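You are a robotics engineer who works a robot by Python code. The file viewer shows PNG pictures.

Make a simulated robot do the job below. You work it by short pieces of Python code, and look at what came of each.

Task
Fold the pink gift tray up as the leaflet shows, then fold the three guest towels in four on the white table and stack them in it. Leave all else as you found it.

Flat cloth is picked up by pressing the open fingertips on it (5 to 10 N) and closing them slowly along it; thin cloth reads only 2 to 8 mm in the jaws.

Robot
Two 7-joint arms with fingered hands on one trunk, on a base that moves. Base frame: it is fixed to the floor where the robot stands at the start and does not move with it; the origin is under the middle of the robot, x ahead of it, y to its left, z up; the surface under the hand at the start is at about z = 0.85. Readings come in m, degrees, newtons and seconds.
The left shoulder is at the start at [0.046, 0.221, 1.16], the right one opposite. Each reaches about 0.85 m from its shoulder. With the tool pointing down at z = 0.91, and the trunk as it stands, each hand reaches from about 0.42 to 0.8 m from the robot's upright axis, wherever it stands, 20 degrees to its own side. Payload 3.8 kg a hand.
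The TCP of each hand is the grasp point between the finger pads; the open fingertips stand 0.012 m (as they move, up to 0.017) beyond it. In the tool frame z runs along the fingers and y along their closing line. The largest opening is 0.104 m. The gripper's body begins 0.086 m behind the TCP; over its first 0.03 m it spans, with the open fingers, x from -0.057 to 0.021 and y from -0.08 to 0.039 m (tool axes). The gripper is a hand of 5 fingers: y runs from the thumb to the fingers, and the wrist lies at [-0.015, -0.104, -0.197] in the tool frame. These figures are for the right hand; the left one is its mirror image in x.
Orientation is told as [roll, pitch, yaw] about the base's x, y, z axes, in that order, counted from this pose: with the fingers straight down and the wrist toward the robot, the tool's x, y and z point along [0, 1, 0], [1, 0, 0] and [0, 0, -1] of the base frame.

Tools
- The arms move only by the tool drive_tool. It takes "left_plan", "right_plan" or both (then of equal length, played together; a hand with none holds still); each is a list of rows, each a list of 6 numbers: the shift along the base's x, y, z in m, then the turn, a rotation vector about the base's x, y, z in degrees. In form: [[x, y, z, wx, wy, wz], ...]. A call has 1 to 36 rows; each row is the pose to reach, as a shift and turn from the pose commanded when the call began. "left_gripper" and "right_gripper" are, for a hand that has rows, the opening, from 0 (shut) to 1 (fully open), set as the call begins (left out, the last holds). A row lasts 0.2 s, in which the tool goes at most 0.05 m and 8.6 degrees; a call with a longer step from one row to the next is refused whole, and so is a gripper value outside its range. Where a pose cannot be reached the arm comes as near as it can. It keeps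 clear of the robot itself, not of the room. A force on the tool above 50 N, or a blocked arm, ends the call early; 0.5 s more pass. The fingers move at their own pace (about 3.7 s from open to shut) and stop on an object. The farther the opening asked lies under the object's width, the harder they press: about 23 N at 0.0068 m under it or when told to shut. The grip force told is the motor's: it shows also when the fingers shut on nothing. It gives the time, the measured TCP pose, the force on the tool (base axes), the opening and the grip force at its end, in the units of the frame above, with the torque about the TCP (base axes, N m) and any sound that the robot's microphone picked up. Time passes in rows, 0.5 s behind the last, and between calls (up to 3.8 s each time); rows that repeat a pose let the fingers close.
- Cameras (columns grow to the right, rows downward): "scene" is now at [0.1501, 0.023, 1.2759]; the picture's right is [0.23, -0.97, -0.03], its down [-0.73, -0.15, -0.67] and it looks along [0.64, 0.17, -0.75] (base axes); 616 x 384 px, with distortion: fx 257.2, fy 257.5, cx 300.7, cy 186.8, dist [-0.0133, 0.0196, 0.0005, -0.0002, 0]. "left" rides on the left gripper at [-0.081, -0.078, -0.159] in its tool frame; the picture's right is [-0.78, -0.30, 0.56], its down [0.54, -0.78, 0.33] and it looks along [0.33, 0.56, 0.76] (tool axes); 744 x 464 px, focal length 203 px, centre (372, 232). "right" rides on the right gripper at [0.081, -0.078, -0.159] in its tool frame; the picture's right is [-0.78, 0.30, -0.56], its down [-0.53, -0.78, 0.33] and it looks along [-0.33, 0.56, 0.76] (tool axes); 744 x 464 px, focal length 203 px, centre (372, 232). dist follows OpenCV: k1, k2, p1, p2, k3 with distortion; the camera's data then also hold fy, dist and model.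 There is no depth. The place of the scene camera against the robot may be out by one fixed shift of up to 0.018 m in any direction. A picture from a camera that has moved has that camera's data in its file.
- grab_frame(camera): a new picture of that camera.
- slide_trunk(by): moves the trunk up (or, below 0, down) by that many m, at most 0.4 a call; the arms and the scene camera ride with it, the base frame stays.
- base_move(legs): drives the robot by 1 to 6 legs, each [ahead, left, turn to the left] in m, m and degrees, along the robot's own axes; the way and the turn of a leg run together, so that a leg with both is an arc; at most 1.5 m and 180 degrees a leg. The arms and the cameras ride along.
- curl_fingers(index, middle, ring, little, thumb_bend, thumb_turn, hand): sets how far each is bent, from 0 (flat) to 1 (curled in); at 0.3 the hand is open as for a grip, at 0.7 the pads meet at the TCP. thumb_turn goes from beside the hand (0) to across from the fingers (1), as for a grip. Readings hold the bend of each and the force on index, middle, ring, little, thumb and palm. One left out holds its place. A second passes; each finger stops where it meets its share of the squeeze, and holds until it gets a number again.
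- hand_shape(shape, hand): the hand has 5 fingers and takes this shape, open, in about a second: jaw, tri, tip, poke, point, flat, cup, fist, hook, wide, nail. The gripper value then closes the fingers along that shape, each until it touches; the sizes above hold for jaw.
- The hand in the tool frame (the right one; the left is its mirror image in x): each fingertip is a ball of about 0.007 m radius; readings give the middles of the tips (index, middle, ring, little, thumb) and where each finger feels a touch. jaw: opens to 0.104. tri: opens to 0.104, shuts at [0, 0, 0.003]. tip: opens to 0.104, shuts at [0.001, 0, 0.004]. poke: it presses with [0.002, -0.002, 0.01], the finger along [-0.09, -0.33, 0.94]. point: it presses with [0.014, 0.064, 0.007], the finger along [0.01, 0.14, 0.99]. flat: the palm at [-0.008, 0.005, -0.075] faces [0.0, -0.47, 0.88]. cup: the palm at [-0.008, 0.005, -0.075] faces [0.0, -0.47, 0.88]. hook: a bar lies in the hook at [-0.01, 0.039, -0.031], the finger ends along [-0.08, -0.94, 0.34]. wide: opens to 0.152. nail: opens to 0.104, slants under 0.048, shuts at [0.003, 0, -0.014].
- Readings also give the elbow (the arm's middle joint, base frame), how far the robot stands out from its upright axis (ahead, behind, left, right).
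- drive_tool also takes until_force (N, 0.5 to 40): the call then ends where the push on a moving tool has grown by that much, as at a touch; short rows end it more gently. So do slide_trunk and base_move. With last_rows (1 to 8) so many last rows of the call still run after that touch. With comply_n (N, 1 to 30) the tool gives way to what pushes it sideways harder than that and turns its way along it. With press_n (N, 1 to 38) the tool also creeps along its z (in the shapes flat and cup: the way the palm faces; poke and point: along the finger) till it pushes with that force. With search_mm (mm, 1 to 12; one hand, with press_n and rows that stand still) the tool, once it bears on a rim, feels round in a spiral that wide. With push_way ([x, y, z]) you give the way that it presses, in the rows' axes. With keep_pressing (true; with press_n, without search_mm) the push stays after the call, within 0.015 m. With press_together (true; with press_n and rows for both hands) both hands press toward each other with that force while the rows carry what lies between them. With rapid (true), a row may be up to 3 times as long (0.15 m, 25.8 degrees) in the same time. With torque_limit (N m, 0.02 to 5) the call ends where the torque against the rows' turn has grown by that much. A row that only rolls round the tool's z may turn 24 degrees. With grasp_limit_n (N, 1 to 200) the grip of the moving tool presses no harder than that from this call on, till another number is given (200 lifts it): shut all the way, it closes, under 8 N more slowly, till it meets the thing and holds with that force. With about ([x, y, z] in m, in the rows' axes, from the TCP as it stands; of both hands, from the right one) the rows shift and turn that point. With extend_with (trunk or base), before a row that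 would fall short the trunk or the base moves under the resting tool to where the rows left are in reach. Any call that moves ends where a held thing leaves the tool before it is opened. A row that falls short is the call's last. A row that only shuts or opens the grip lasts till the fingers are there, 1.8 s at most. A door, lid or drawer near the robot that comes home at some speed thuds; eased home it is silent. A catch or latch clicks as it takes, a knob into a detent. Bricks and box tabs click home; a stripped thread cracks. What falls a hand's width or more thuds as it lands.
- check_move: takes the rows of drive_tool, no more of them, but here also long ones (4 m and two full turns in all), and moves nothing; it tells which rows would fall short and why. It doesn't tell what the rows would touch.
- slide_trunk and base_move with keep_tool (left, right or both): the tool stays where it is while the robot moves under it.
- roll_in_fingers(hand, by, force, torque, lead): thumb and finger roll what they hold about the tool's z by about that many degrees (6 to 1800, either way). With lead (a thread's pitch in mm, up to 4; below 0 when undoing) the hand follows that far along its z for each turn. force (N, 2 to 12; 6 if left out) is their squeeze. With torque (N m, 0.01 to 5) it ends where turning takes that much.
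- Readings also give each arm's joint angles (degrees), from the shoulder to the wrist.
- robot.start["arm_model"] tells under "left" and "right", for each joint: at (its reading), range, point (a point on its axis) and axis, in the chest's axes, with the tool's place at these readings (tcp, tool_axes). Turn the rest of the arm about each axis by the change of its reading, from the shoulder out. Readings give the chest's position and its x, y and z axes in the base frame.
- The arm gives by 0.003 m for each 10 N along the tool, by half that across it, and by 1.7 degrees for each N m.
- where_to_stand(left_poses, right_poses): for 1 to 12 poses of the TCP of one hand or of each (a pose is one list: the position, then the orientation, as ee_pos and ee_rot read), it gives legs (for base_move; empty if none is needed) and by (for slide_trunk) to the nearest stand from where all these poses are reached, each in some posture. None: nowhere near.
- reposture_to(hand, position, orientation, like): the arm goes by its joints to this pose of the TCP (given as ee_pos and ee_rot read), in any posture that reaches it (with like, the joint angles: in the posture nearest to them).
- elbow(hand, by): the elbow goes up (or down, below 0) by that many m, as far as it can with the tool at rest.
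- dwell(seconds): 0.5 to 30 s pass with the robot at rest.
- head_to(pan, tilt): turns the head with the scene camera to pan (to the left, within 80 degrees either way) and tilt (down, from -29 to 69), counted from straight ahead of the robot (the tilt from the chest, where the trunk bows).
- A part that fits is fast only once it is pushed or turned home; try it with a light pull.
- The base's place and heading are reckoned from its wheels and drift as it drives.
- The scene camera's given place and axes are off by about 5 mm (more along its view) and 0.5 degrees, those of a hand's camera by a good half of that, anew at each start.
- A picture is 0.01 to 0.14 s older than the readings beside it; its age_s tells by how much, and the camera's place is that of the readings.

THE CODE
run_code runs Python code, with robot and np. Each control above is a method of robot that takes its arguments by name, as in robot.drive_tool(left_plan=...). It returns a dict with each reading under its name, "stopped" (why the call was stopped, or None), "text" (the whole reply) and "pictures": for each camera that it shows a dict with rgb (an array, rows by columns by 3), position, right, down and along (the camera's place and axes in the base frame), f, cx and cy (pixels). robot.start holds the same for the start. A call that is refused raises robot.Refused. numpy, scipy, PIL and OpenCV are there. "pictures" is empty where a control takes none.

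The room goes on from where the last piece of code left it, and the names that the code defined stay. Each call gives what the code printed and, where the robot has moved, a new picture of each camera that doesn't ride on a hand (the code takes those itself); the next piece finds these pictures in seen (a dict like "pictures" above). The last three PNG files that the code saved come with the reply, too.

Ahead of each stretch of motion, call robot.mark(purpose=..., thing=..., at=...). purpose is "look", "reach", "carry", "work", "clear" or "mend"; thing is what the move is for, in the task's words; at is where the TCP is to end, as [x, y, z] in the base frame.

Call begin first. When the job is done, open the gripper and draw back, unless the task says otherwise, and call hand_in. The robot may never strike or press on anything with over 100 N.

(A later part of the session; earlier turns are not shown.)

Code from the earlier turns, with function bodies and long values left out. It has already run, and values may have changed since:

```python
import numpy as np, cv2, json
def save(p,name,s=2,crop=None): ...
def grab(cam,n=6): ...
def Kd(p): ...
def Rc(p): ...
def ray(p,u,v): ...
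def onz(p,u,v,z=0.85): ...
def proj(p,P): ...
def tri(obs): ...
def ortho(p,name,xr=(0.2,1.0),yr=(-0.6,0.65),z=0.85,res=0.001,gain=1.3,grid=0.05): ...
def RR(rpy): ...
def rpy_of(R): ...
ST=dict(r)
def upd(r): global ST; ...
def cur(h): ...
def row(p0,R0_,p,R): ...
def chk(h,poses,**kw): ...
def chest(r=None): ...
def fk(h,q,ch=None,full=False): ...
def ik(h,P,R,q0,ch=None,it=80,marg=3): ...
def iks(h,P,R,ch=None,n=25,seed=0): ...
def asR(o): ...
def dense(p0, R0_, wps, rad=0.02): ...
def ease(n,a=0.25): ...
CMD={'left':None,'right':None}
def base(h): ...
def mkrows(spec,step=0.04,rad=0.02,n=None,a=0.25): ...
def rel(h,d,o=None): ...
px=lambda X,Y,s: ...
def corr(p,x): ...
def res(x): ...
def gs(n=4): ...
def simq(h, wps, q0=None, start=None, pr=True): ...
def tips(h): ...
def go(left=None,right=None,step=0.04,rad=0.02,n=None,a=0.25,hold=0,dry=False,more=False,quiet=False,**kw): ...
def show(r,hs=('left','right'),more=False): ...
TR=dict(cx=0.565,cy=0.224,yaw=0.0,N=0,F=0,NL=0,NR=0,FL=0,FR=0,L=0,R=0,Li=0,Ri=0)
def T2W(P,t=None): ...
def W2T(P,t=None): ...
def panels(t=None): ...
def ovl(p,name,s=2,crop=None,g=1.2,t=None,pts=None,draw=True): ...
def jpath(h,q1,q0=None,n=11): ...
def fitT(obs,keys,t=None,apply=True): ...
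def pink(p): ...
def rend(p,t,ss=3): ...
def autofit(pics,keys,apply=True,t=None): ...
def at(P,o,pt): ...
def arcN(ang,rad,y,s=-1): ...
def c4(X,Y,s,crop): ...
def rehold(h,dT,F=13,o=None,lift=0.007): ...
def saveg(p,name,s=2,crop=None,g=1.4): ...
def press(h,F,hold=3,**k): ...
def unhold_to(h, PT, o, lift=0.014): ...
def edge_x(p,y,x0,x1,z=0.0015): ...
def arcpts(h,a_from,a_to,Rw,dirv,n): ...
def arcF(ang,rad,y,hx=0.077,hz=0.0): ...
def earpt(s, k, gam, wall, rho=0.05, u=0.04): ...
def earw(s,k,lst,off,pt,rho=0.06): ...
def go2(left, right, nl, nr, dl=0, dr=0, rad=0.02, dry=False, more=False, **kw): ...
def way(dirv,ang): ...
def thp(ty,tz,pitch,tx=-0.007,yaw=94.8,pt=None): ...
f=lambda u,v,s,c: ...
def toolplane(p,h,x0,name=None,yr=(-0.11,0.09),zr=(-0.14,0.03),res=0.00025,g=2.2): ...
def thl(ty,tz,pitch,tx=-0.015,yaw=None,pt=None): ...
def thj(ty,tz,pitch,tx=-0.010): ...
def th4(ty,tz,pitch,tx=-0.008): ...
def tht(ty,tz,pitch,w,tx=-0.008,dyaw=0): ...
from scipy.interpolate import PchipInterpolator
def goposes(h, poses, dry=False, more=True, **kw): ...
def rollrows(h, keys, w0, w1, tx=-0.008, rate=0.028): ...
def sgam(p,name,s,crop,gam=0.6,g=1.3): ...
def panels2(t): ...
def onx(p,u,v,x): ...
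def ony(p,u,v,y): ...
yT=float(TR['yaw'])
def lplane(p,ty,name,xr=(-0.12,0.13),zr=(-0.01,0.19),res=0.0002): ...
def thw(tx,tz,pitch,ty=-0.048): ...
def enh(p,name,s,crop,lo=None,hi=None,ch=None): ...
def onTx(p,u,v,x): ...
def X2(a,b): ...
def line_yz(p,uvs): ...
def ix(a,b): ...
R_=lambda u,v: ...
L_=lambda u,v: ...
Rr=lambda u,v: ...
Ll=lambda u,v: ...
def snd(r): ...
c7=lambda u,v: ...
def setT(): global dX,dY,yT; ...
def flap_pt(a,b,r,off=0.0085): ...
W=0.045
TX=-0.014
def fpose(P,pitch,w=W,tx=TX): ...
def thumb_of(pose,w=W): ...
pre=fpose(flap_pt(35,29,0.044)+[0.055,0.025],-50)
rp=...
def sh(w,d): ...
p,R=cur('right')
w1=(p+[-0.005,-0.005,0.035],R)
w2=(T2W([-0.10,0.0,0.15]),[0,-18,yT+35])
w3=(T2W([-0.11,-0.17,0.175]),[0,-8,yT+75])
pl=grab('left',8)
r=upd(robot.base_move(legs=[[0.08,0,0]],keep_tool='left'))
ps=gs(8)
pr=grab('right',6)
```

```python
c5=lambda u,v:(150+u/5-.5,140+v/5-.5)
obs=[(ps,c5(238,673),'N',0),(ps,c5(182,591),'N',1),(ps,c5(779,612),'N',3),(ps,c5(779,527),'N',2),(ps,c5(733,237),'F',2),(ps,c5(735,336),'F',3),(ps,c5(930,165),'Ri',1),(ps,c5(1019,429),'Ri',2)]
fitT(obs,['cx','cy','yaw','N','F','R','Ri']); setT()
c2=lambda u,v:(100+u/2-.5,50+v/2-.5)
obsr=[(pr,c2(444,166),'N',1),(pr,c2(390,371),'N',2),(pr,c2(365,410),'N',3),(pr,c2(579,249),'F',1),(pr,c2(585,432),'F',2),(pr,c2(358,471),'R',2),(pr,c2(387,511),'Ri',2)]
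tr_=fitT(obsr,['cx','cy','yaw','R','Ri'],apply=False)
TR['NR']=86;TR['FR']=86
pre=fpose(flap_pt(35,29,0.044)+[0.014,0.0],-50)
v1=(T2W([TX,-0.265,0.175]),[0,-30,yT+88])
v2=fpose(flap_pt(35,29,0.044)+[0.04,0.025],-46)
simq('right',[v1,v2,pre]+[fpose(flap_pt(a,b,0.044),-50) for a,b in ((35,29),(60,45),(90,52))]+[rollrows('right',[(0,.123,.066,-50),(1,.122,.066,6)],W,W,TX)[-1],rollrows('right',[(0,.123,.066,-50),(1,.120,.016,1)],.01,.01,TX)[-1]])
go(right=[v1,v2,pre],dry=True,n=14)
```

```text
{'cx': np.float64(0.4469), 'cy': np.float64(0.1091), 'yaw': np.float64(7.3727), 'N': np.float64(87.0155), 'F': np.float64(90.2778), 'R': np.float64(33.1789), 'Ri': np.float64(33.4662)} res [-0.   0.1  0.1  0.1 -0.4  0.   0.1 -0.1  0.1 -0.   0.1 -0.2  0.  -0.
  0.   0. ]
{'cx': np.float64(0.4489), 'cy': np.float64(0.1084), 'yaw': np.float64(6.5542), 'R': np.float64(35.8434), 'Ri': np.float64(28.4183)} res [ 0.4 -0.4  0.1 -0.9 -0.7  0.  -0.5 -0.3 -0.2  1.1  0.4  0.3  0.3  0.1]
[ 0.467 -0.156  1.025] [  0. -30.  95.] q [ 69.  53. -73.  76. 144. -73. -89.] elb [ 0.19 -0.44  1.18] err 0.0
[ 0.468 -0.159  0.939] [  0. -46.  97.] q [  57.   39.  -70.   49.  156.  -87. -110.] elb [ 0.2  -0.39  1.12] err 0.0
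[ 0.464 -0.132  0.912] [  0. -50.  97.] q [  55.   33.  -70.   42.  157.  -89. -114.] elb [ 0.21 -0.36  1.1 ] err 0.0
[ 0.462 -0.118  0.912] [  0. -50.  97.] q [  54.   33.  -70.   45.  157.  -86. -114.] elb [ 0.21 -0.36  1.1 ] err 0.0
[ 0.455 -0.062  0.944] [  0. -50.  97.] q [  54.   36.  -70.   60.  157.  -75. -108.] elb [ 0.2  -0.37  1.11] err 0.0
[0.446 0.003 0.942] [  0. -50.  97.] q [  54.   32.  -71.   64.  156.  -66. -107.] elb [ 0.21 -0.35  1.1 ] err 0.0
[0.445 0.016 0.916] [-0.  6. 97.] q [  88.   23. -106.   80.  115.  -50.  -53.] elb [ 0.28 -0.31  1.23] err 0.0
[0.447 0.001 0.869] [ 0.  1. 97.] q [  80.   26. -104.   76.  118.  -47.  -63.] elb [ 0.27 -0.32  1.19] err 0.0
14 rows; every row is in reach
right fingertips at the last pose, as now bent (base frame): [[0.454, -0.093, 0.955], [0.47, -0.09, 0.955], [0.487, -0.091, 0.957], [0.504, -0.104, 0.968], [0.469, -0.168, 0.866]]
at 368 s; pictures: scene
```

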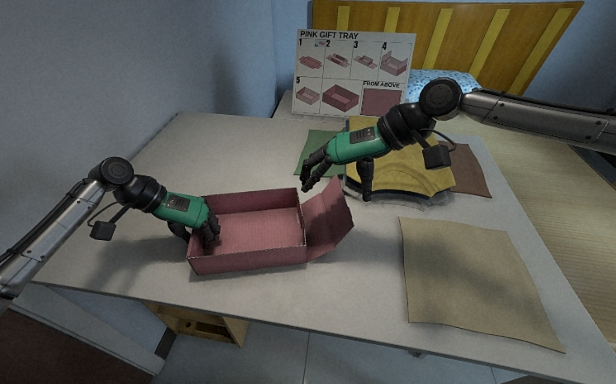

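```python
TX=-0.016
pre=fpose(flap_pt(35,30,0.044)+[0.018,0.0],-45)
v1=(T2W([TX,-0.26,0.175]),[0,-28,yT+88])
v2=fpose(flap_pt(35,30,0.044)+[0.04,0.03],-42)
robot.mark(purpose='reach',thing='pink gift tray: right end flap',at=pre[0].round(3).tolist())
r=go(right=[v1,v2,pre],n=13,right_gripper=W/0.104,grasp_limit_n=8,more=True)
print(W2T(tips('right')).round(4))
ps=gs(6); ovl(ps,'b.png',5,(250,140,490,300),g=1.6)
pr=grab('right',6); ovl(pr,'a.png',2.5,(150,80,560,420),g=1.3)
```

```text
t 371.3 stopped: 
  right pos [0.4645, -0.1364, 0.9143] rot [0.0, -45.2, 97.5] F [-0.2, -0.3, 0.0] T [0.01, -0.01, -0.04] w 0.0447 g 0.0 ff [0.0, 0.0, 0.1, 0.1, 0.0, 0.0]
    q [49.2, 33.9, -54.9, 48.2, 141.5, -87.2, -107.4] elb [0.199, -0.364, 1.093] tips [[0.0062, 0.0293, 0.0037], [-0.0115, 0.0304, 0.0031], [-0.0273, 0.0306, -0.0003], [-0.043, 0.032, -0.0122], [0.0004, -0.0293, 0.0034]] bend [0.53, 0.53, 0.53, 0.53, 0.53, 1.0]
  * left_touch [[-0.0055, 0.0056, 0.0024], [0.0117, 0.0047, 0.0033], [0.027, 0.0055, 0.0003], None, [0.0001, -0.0011, 0.0028]]
[[-0.0203 -0.2224  0.0825]
 [-0.0026 -0.222   0.0837]
 [ 0.0132 -0.2243  0.0862]
 [ 0.0289 -0.2317  0.0956]
 [-0.0144 -0.2639  0.0411]]
at 371 s; pictures: scene, b.png, a.png
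```

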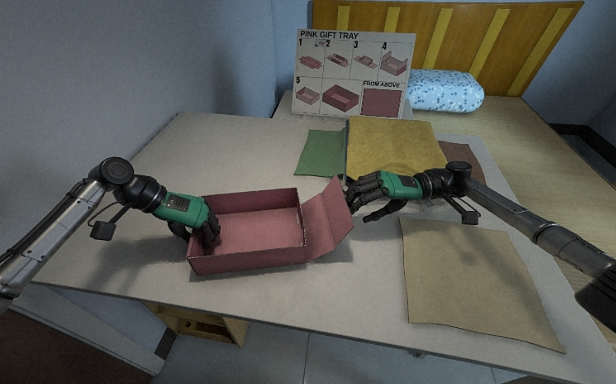

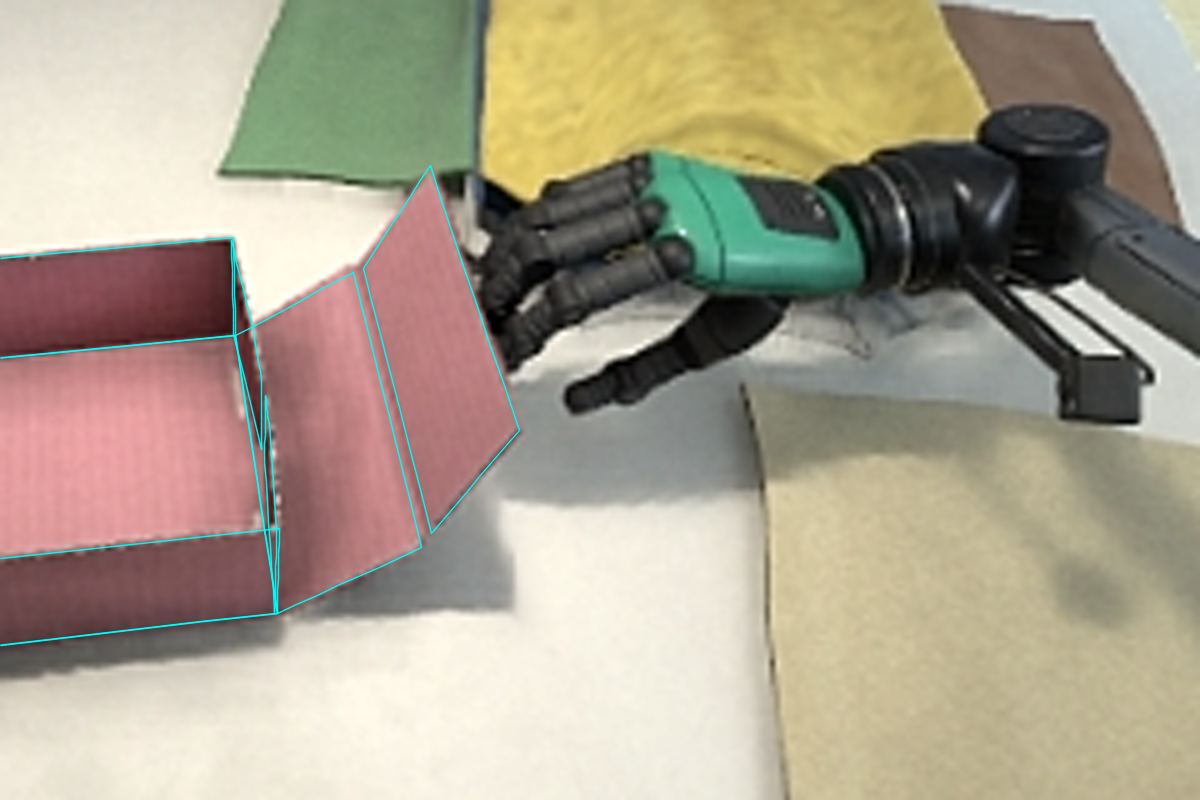

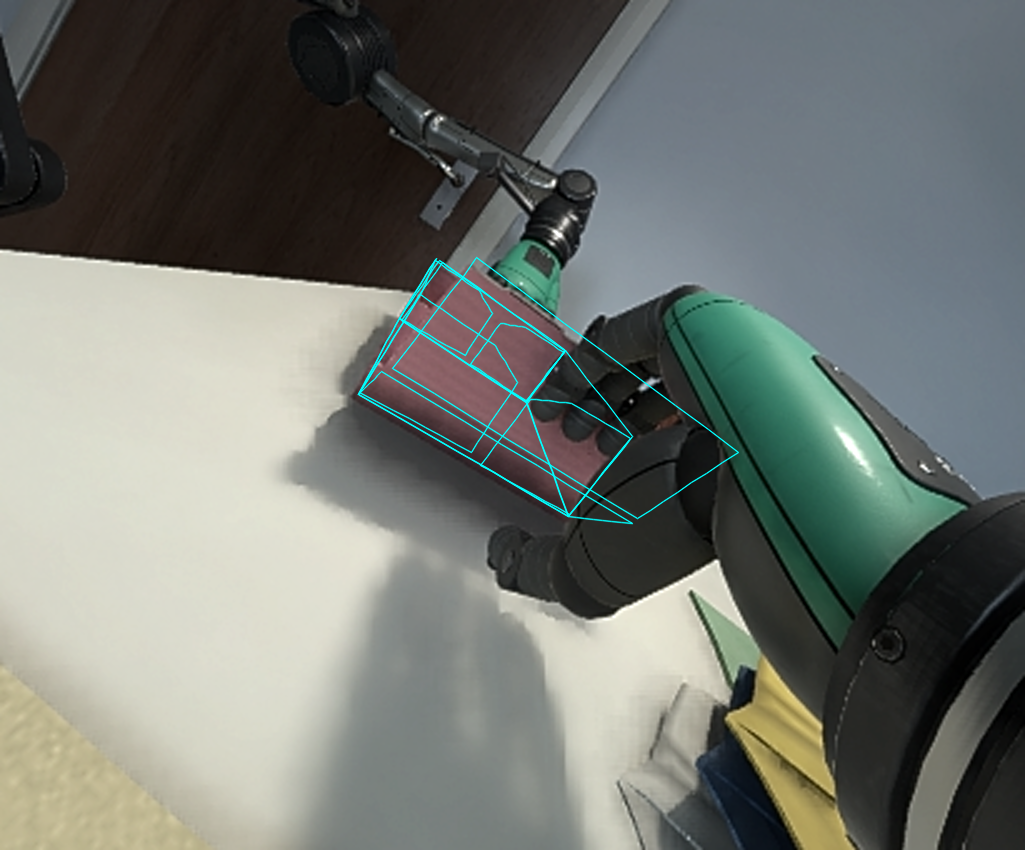

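```python
keys=np.array([(0,35,30,-45),(2,42,38,-45),(4,55,44,-47),(6,70,48,-49),(8,83,51,-49),(9,89,53,-48)],float)
F=PchipInterpolator(keys[:,0],keys[:,1:])
poses=[fpose(flap_pt(35,30,0.044)+[0.008,0],-45,tx=TX)]
for i in range(1,10):
    a,b,pt=F(i); poses.append(fpose(flap_pt(a,b,0.044),pt,tx=TX))
th=thumb_of(poses[-1]); print(th)
poses+=rollrows('right',[(0,-th[1],th[2],-48),(2,0.1225,0.065,-38),(5,0.1225,0.063,-18),(6,0.1225,0.063,-14)],W,W,TX)
robot.mark(purpose='work',thing='pink gift tray: raise the right end wall and roll its inner wall in',at=poses[-1][0].round(3).tolist())
goposes('right',poses,dry=True)
r=goposes('right',poses); show(r,('left',))
print(W2T(tips('right')).round(4))
ps=gs(6); sgam(ps,'b.png',6,(220,140,410,290),0.7,1.3)
pr=grab('right',6); sgam(pr,'a.png',3,(170,80,500,380),0.7,1.3)
pl=grab('left',6); sgam(pl,'c.png',4,(200,20,460,240),0.7,1.2)
```

```text
[-0.016      -0.12503534  0.06832622]
every row is in reach
right fingertips at the last pose, as now bent (base frame): [[0.434, 0.042, 0.926], [0.451, 0.046, 0.927], [0.467, 0.047, 0.93], [0.483, 0.048, 0.943], [0.447, -0.014, 0.913]]
t 375.0 stopped: 
  right pos [0.4442, 0.0141, 0.9237] rot [-0.2, -13.9, 97.5] F [-0.2, -1.6, 1.5] T [0.02, -0.03, -0.02] w 0.0463 g 0.0 ff [0.0, 1.1, 0.0, 0.0, 1.5, 0.1]
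    q [63.3, 31.7, -75.2, 80.6, 111.7, -56.6, -67.2] elb [0.2352, -0.35, 1.1331] tips [[0.0048, 0.0293, 0.0043], [-0.0115, 0.0304, 0.0031], [-0.0273, 0.0306, -0.0003], [-0.043, 0.032, -0.0122], [-0.0003, -0.0326, 0.0028]] bend [0.53, 0.52, 0.53, 0.53, 0.52, 1.0]
  * left_touch [[-0.0058, 0.0062, 0.0031], [0.0105, 0.005, 0.0032], [0.0268, 0.0047, -0.0001], None, [0.0002, -0.001, 0.003]]
  * right_touch [None, [-0.0081, 0.0305, 0.0117], None, None, [0.0002, -0.0249, 0.0056]]
t 375.0 stopped: 
  left pos [0.4189, 0.2217, 0.8661] rot [-0.1, 1.0, -85.5] F [0.6, 1.1, 0.5] T [0.04, 0.05, -0.02] w 0.0052 g 7.9 ff [4.3, 0.6, 0.5, 0.0, 7.0, 0.0]
  * left_touch [[-0.0058, 0.0062, 0.0031], [0.0105, 0.005, 0.0032], [0.0268, 0.0047, -0.0001], None, [0.0002, -0.001, 0.003]]
  * right_touch [None, [-0.0081, 0.0305, 0.0117], None, None, [0.0002, -0.0249, 0.0056]]
[[-0.0197 -0.0644  0.0765]
 [-0.0034 -0.0636  0.078 ]
 [ 0.0124 -0.0642  0.0814]
 [ 0.028  -0.0656  0.0934]
 [-0.0145 -0.1248  0.0632]]
at 375 s; pictures: scene, b.png, a.png, c.png
```

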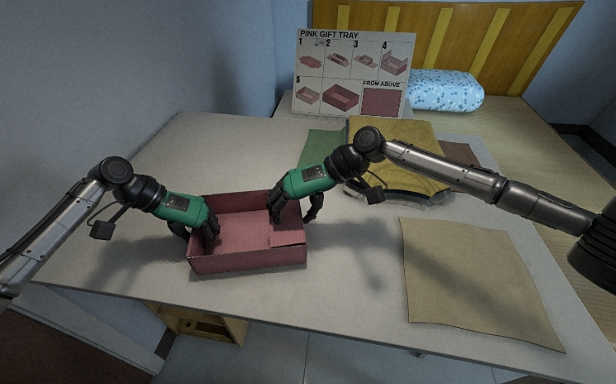

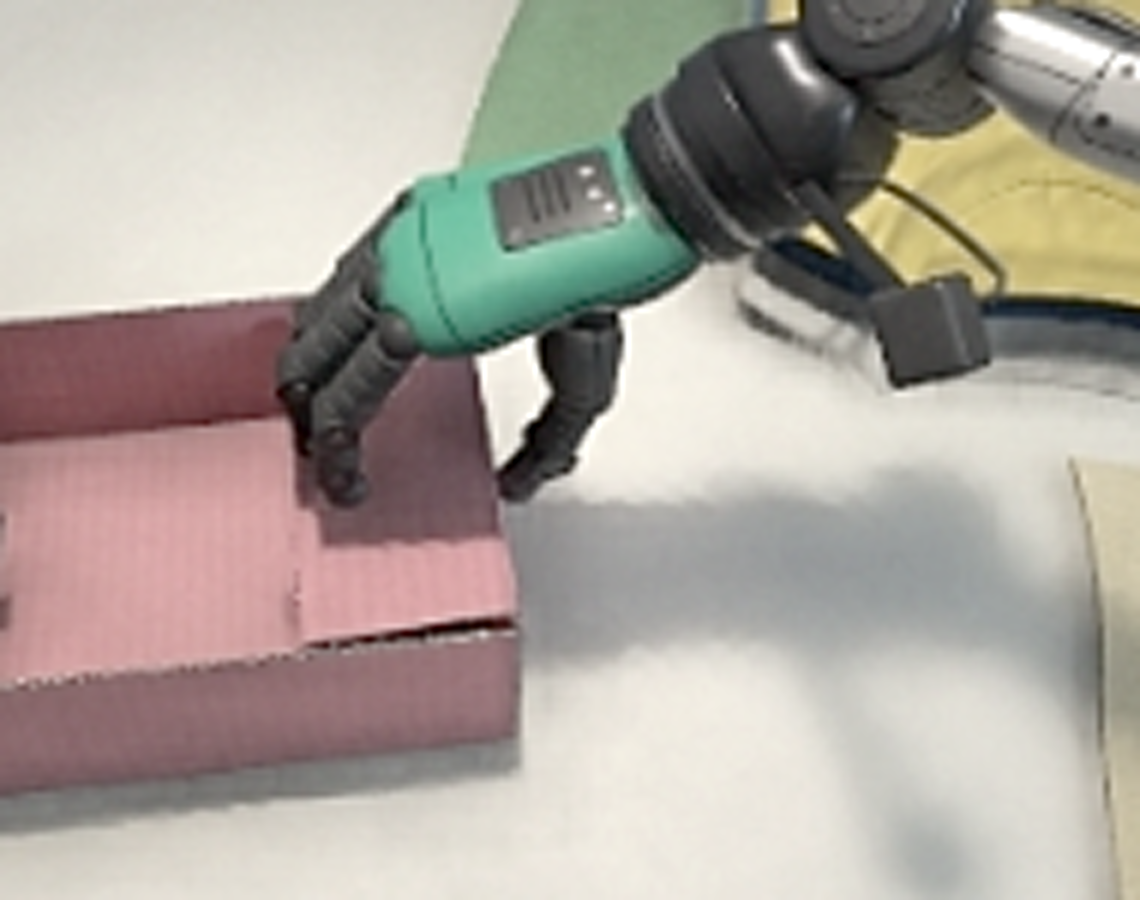

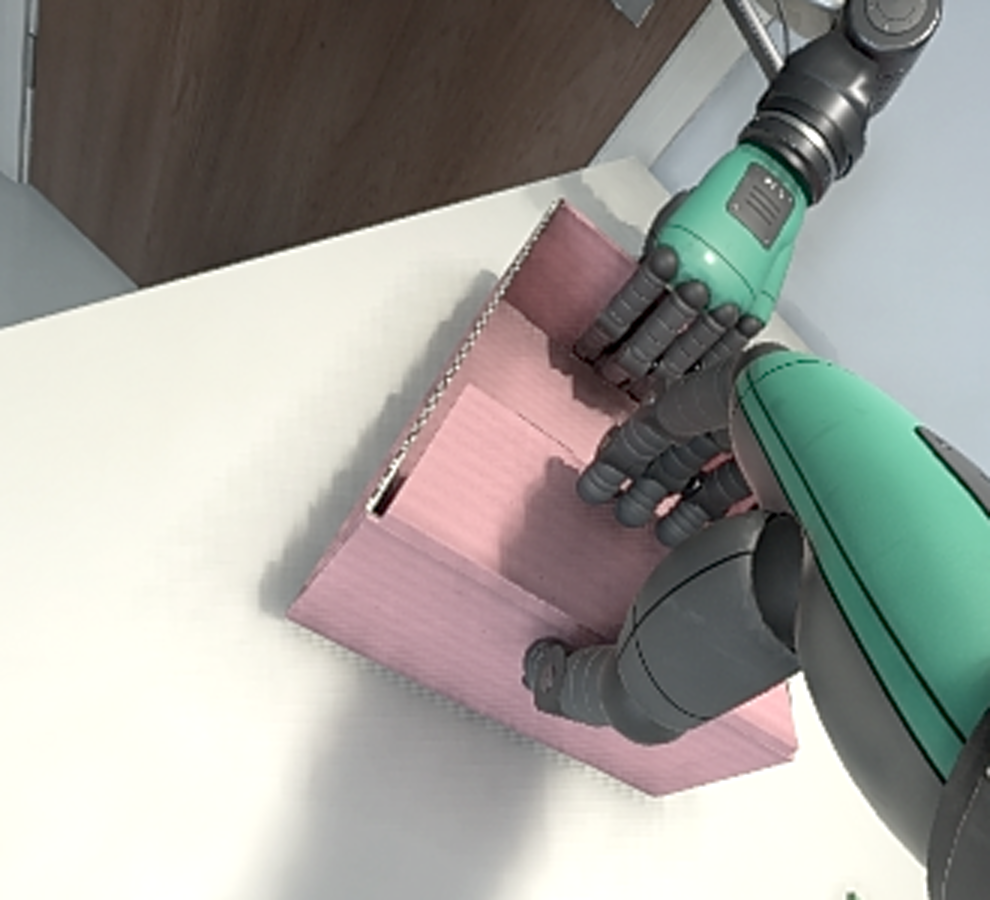

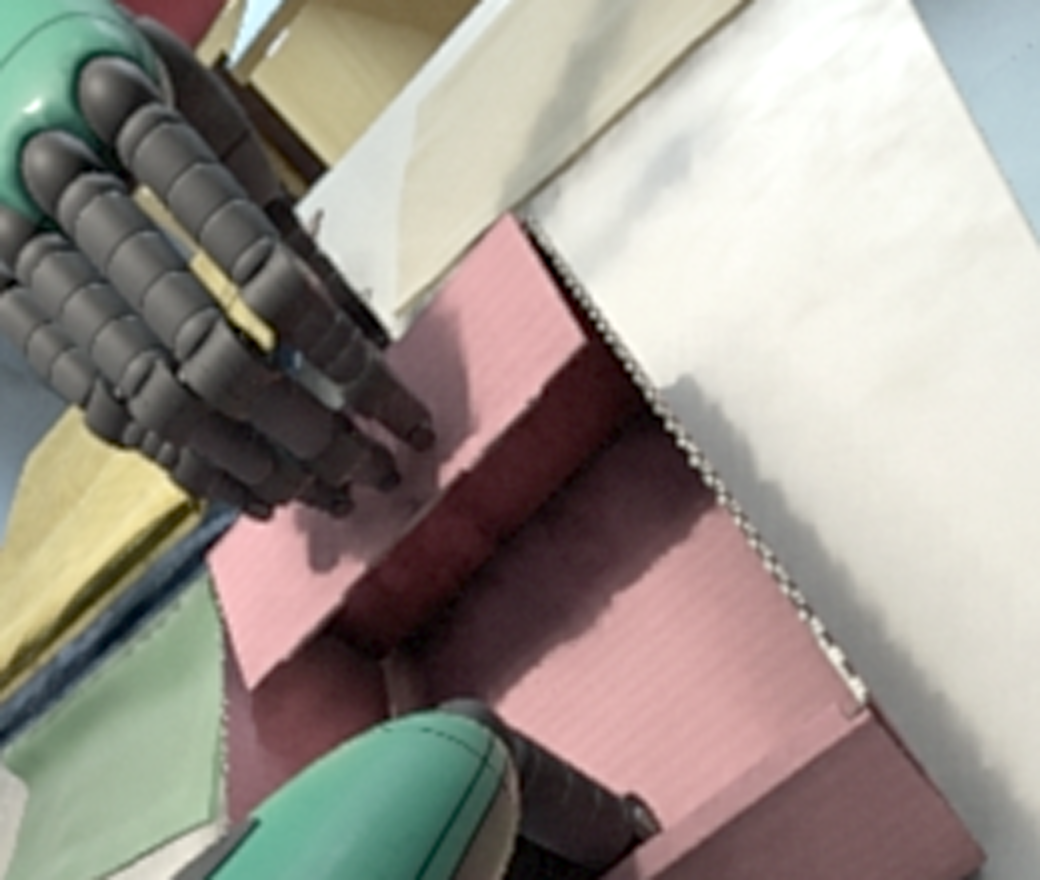

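```python
poses=rollrows('right',[(0,0.1225,0.063,-14),(3,0.1225,0.061,0),(5,0.1225,0.055,5),(9,0.1225,0.033,4),(11,0.1225,0.024,1)],W,0.027,TX+0.002,rate=0.012)
robot.mark(purpose='work',thing='pink gift tray: roll the right inner wall down and press it against the ears',at=poses[-1][0].round(3).tolist())
r=goposes('right',poses,right_gripper=0.26,grasp_limit_n=10); snd(r)
print(W2T(tips('right')).round(4))
pl=grab('left',6); sgam(pl,'c.png',4,(200,20,460,240),0.7,1.2)
pr=grab('right',6); sgam(pr,'a.png',3,(170,80,500,380),0.7,1.3)
```

```text
t 377.7 stopped: 
  right pos [0.4461, 0.0076, 0.8778] rot [0.0, 0.9, 97.3] F [-0.1, 0.1, 2.5] T [0.0, -0.06, 0.03] w 0.0255 g 0.7 ff [0.0, 0.1, 1.8, 0.0, 1.2, 0.1]
    q [67.9, 26.3, -84.3, 77.1, 99.9, -57.0, -57.5] elb [0.252, -0.325, 1.1453] tips [[0.0064, 0.0161, 0.0038], [-0.0109, 0.0168, 0.0042], [-0.0264, 0.0127, -0.0004], [-0.0429, 0.0147, -0.0115], [-0.001, -0.0237, 0.0026]] bend [0.63, 0.62, 0.65, 0.66, 0.58, 1.0]
  * left_touch [[-0.0064, 0.0056, 0.0026], None, [0.027, 0.0048, 0.0009], None, [0.0005, -0.0007, 0.004]]
  * right_touch [None, None, [-0.027, 0.0086, 0.0025], None, [-0.0004, -0.0169, 0.0034]]
[]
[[-0.0202 -0.0845  0.0237]
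 [-0.0029 -0.0838  0.0233]
 [ 0.0126 -0.0879  0.028 ]
 [ 0.0291 -0.0857  0.0391]
 [-0.0129 -0.1243  0.0256]]
at 378 s; pictures: scene, c.png, a.png
```

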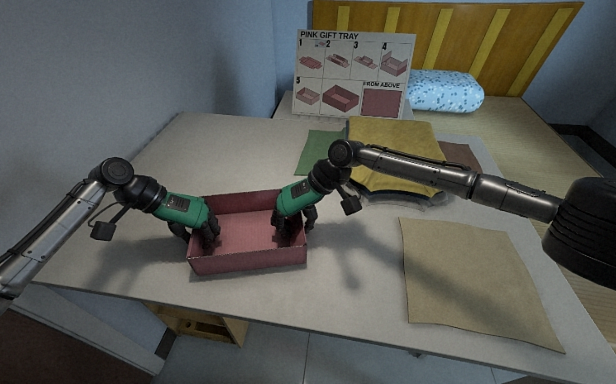

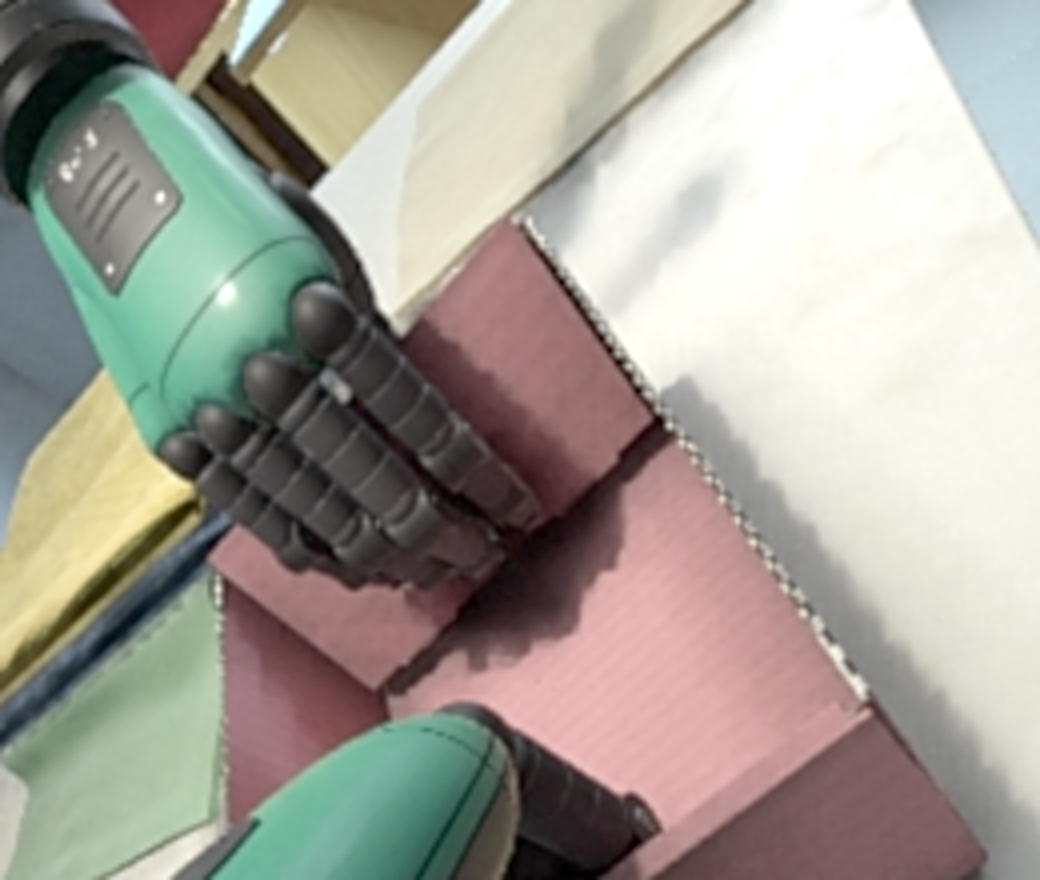

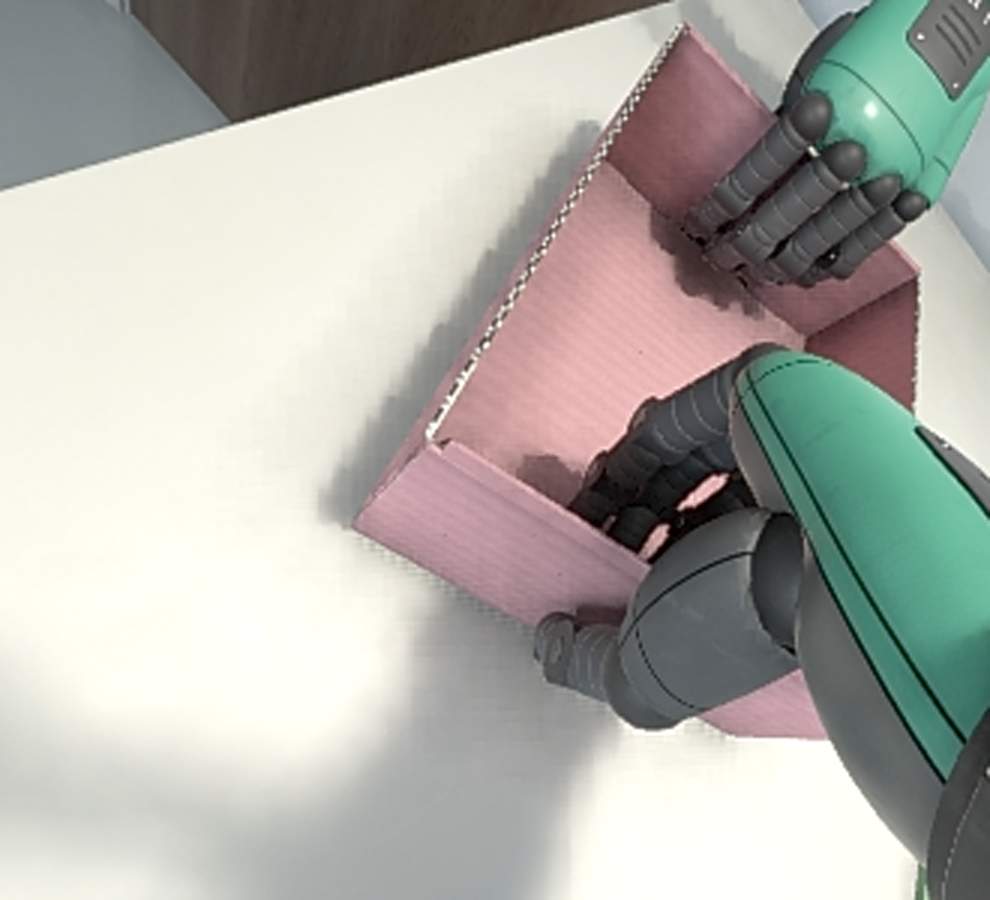

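```python
pin=(T2W([TX+0.003,-0.1125,0.021]),RR([0,1,yT+90]))
robot.mark(purpose='work',thing='pink gift tray: press the right inner wall out against the ears',at=pin[0].round(3).tolist())
pl0,Rl0=cur('left'); CMD['left']=None
r=go2([(pl0+[0,0,0.002],Rl0)],[pin],nl=2,nr=8,left_gripper=0.3,right_gripper=0.0,grasp_limit_n=17,more=True); snd(r)
print(W2T(tips('right')).round(4))
pl=grab('left',8); sgam(pl,'c.png',4,(200,20,460,240),0.7,1.2)
pr=grab('right',8); sgam(pr,'a.png',3,(170,60,520,360),0.7,1.3)
```

```text
t 379.6 stopped: 
  left pos [0.4187, 0.222, 0.8683] rot [-0.1, 0.9, -85.5] F [0.0, -0.4, -0.6] T [0.02, 0.02, 0.0] w 0.0325 g 0.0 ff [0.0, 0.0, 0.1, 0.1, 0.0, 0.0]
    q [21.4, 37.7, -18.2, 91.4, 74.9, -85.4, -68.9] elb [0.1049, 0.3919, 1.0421] tips [[-0.0057, 0.0231, 0.0041], [0.011, 0.0228, 0.0038], [0.0285, 0.0222, 0.0006], [0.043, 0.0251, -0.0133], [0.0002, -0.0239, 0.0032]] bend [0.58, 0.58, 0.58, 0.58, 0.57, 1.0]
  right pos [0.4489, -0.0027, 0.8735] rot [0.0, 0.8, 97.2] F [0.3, 2.2, 4.4] T [-0.02, 0.03, 0.0] w 0.0073 g 17.1 ff [9.2, 4.0, 0.4, 0.3, 11.7, 0.1]
    q [67.1, 27.2, -83.7, 76.5, 100.4, -57.3, -59.4] elb [0.2491, -0.3291, 1.1428] tips [[0.0064, 0.0077, 0.004], [-0.01, 0.0086, 0.0029], [-0.0268, 0.0074, -0.0023], [-0.0426, 0.0059, -0.0123], [0.0011, -0.0078, 0.0011]] bend [0.7, 0.7, 0.7, 0.71, 0.67, 1.0]
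  * right_touch [[0.0057, 0.0042, 0.004], [-0.0099, 0.003, 0.0032], [-0.0266, 0.0021, -0.0026], [-0.0422, -0.0001, -0.0121], [-0.0002, -0.0029, 0.0003]]
[]
[[-0.0187 -0.1034  0.0194]
 [-0.0023 -0.1026  0.0205]
 [ 0.0145 -0.1037  0.0257]
 [ 0.0302 -0.1052  0.0357]
 [-0.0135 -0.1189  0.0225]]
at 380 s; pictures: scene, c.png, a.png
```

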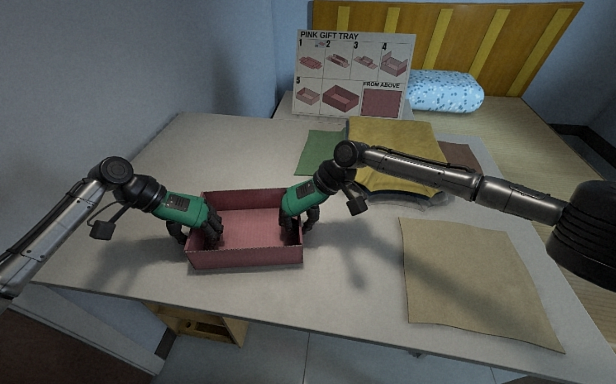

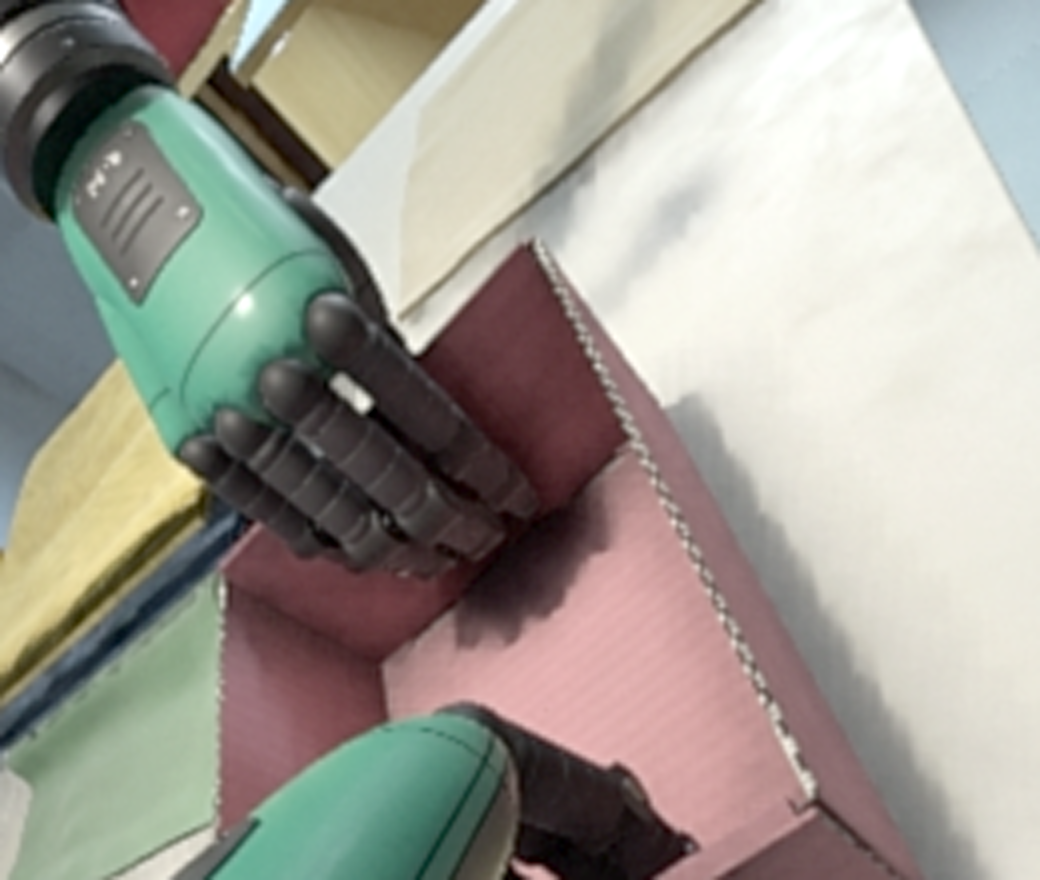

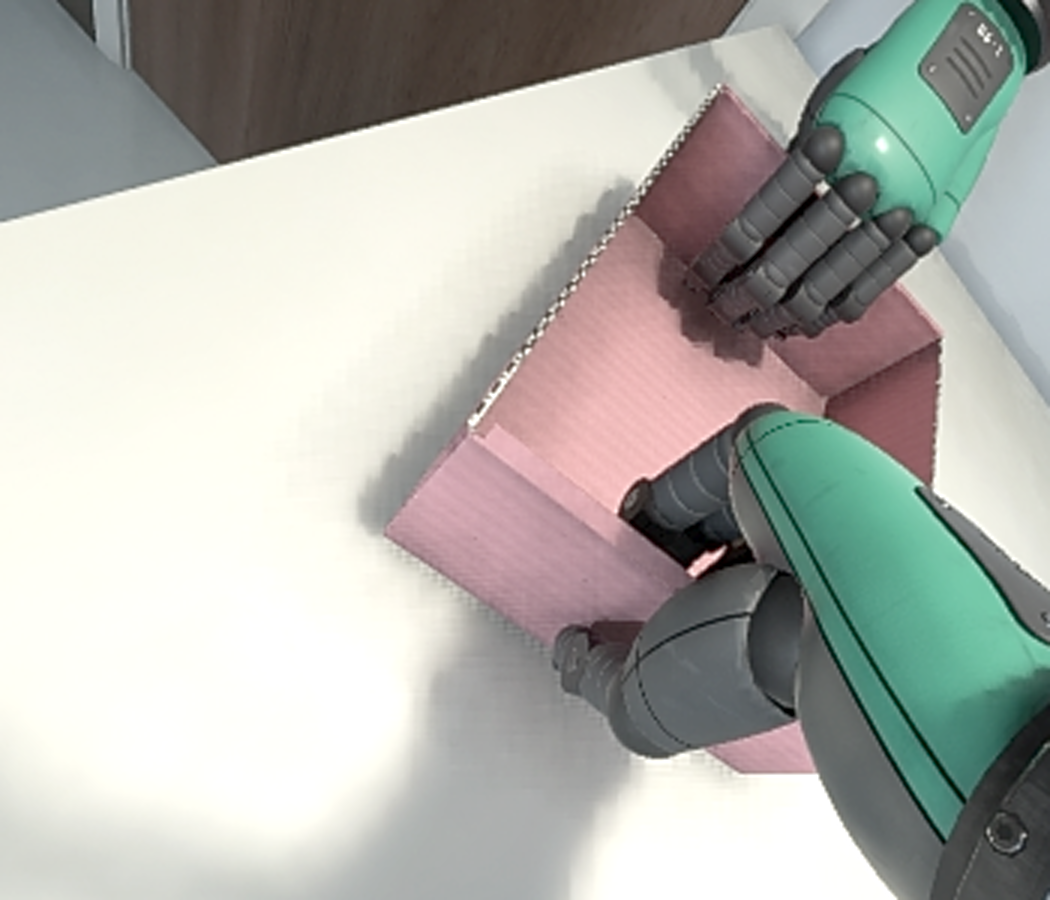

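```python
ps=gs(8); sgam(ps,'b0.png',7,(170,165,330,285),0.7,1.3)
```

```text
at 380 s; pictures: b0.png
```

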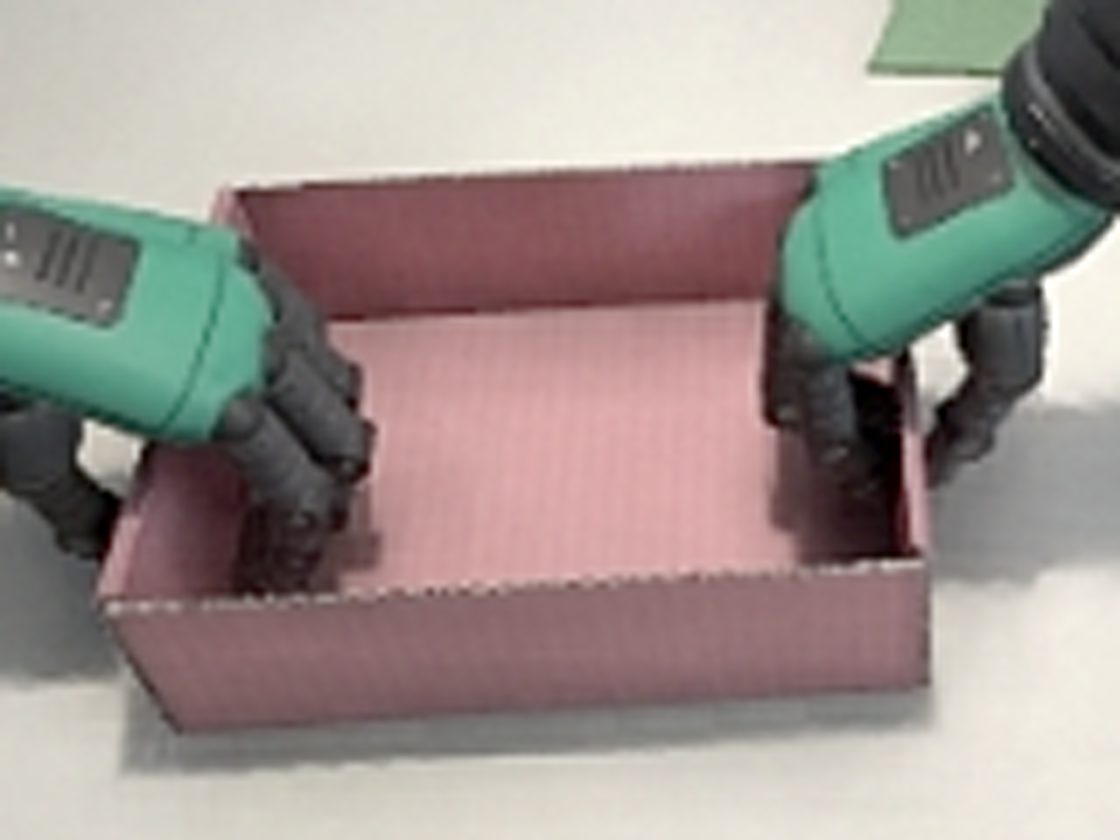

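```python
c7=lambda u,v:(170+u/7-.5,165+v/7-.5)
obs=[(ps,c7(180,733),'N',0),(ps,c7(102,607),'N',1),(ps,c7(930,684),'N',3),(ps,c7(926,563),'N',2),(ps,c7(222,188),'F',1)]
TR.update(R=90,Ri=180,NR=90,FR=90)
fitT(obs,['cx','cy','yaw','N','F']); setT()
print(W2T(tips('left')).round(4)); print(W2T(tips('right')).round(4))
PKL=np.array([-0.0026,0.001,0.003])
oL=[0,-33,yT-20]
hovL=at(T2W([-0.068,-0.1075,0.094]),oL,PKL)
p,R=cur('left')
u1=(p+[0,0,0.075],R)
u2=(T2W([-0.04,0.06,0.125]),[0,-8,yT-55])
u3=(T2W([-0.07,-0.01,0.115]),[0,-25,yT-25])
simq('left',[u1,u2,u3,hovL,(hovL[0]-[0,0,0.02],hovL[1])])
go(left=[u1,u2,u3,hovL],dry=True)
print('wrist',hovL[0]+hovL[1]@[0.015,-0.104,-0.197],'cam',hovL[0]+hovL[1]@[-0.081,-0.078,-0.159]); p,R=cur('right'); print('R cam',p+R@[0.081,-0.078,-0.159],'R elbow',ST['right_elbow'],'R wrist',p+R@[-0.015,-0.104,-0.197])
```

```text
{'cx': np.float64(0.4534), 'cy': np.float64(0.1125), 'yaw': np.float64(4.2692), 'N': np.float64(88.411), 'F': np.float64(89.218)} res [-0.1 -0.1  0.1  0.4 -0.5  0.1  0.1 -0.4  0.6  0.2]
[[-0.0321  0.0888  0.0138]
 [-0.0154  0.0891  0.0141]
 [ 0.0021  0.0897  0.0173]
 [ 0.0166  0.0867  0.0311]
 [-0.0264  0.1358  0.0155]]
[[-0.0199 -0.1072  0.0194]
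 [-0.0036 -0.1054  0.0205]
 [ 0.0133 -0.1057  0.0257]
 [ 0.0291 -0.1063  0.0357]
 [-0.0138 -0.1224  0.0225]]
[0.419 0.222 0.943] [ -0.   1. -86.] q [ 26.  40. -16.  98.  78. -92. -61.] elb [0.12 0.4  1.06] err 0.0
[0.409 0.169 0.975] [  0.  -8. -51.] q [  9.  38.  -7. 121.  61. -75. -22.] elb [0.06 0.4  1.03] err 0.0
[0.384 0.097 0.965] [  0. -25. -21.] q [-15.  17. -15. 139.   7. -55.   5.] elb [-0.06  0.3   0.98] err 0.0
[0.392 0.003 0.946] [  0. -33. -16.] q [-20.  -1. -29. 128. -23. -39.  10.] elb [-0.08  0.2   0.98] err 0.0
[0.392 0.003 0.926] [  0. -33. -16.] q [-21.  -1. -28. 125. -23. -36.  12.] elb [-0.09  0.2   0.98] err 0.0
17 rows; every row is in reach
left fingertips at the last pose, as now bent (base frame): [[0.411, -0.009, 0.955], [0.416, 0.008, 0.955], [0.419, 0.024, 0.958], [0.417, 0.04, 0.971], [0.374, 0.008, 0.931]]
wrist [0.20879724 0.07054914 1.05454701] cam [ 0.22367976 -0.03337827  1.03683815]
R cam [ 0.37803551 -0.08802691  1.03357355] R elbow [0.2491, -0.3291, 1.1428] R wrist [ 0.47647037 -0.10126101  1.07193286]
at 380 s; pictures: scene
```

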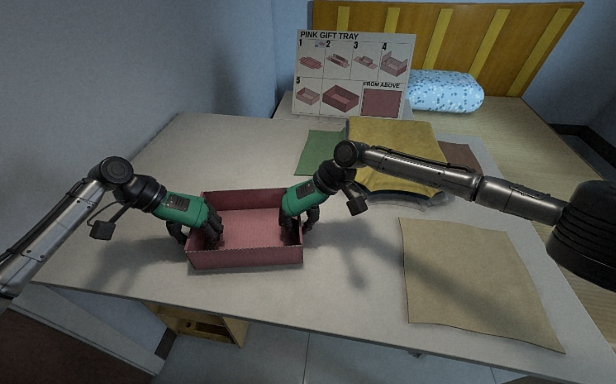

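```python
robot.mark(purpose='reach',thing='pink gift tray: top of the right end wall',at=hovL[0].round(3).tolist())
CMD['right']=None
u3=(T2W([-0.065,0.0,0.12]),[0,-22,yT-30])
r=go2([u1,u2,u3],[rel('right',[0,0,0])],nl=13,nr=1,grasp_limit_n=9,more=True); snd(r)
r=upd(robot.hand_shape(shape='poke',hand='left'))
r=go(left=[at(T2W([-0.072,-0.07,0.102]),[0,-31,yT-21],PKL),hovL],step=0.025,more=True); show(r,('right',))
pr=grab('right',8); pl=grab('left',8)
sgam(pl,'a.png',4,(224,150,484,370),0.7,1.2); sgam(pr,'c.png',4,(230,90,490,310),0.7,1.2)
print(W2T(tips('left')).round(4))
```

```text
t 382.5 stopped: 
  left pos [0.3885, 0.1071, 0.9703] rot [0.0, -21.9, -25.6] F [0.0, -0.1, -0.2] T [0.01, -0.02, 0.01] w 0.0328 g 0.1 ff [0.0, 0.0, 0.1, 0.0, 0.0, 0.1]
    q [-10.4, 22.3, -12.1, 138.0, 18.5, -59.4, 2.5] elb [-0.0301, 0.3262, 0.984] tips [[-0.0057, 0.0231, 0.0041], [0.011, 0.0228, 0.0038], [0.0285, 0.0222, 0.0006], [0.043, 0.0251, -0.0133], [0.0002, -0.0239, 0.0032]] bend [0.58, 0.58, 0.58, 0.58, 0.57, 1.0]
  right pos [0.4489, -0.0032, 0.8727] rot [0.0, 0.8, 97.2] F [0.1, 1.5, 2.9] T [-0.03, -0.03, -0.02] w 0.007 g 9.1 ff [4.8, 2.1, 0.1, 0.0, 5.8, 0.0]
    q [68.2, 27.4, -85.4, 76.6, 101.7, -56.5, -59.5] elb [0.2511, -0.33, 1.1459] tips [[0.0061, 0.0055, 0.003], [-0.0113, 0.0065, 0.003], [-0.0271, 0.0084, -0.0009], [-0.0426, 0.0059, -0.0123], [0.0, -0.0113, 0.0021]] bend [0.7, 0.7, 0.7, 0.71, 0.66, 1.0]
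  * right_touch [[0.0057, 0.0024, 0.0024], [-0.011, 0.0007, 0.0033], None, None, [-0.0005, -0.0047, 0.0017]]
[]
t 385.8 stopped: 
  left pos [0.3913, 0.0029, 0.946] rot [-0.1, -32.8, -15.6] F [0.1, -0.3, -0.2] T [0.02, 0.0, 0.04] w 0.0 g 0.0 ff [0.1, 0.1, 0.0, 0.0, 0.0, 0.0]
    q [-14.4, 7.2, -33.1, 128.2, -26.8, -43.6, 23.4] elb [-0.059, 0.2419, 0.9701] tips [[-0.0028, 0.0001, 0.0029], [0.0094, -0.004, -0.047], [0.0244, -0.0069, -0.0552], [0.0372, -0.0094, -0.0603], [-0.006, -0.0037, -0.0416]] bend [0.71, 0.93, 0.95, 0.96, 1.0, 1.0]
  * right_touch [[0.0061, 0.0015, 0.0037], [-0.011, 0.0002, 0.004], None, None, [0.0004, -0.0051, 0.0026]]
t 385.8 stopped: 
  right pos [0.4488, -0.0035, 0.8725] rot [0.0, 0.9, 97.2] F [0.2, 0.9, 3.1] T [-0.04, -0.04, -0.02] w 0.0073 g 8.4 ff [4.8, 2.3, 0.0, 0.0, 6.5, 0.0]
  * right_touch [[0.0061, 0.0015, 0.0037], [-0.011, 0.0002, 0.004], None, None, [0.0004, -0.0051, 0.0026]]
[[-0.0695 -0.1078  0.0936]
 [-0.094  -0.0859  0.1333]
 [-0.0954 -0.0695  0.1386]
 [-0.0956 -0.0558  0.1415]
 [-0.0963 -0.1015  0.129 ]]
at 386 s; pictures: scene, a.png, c.png
```

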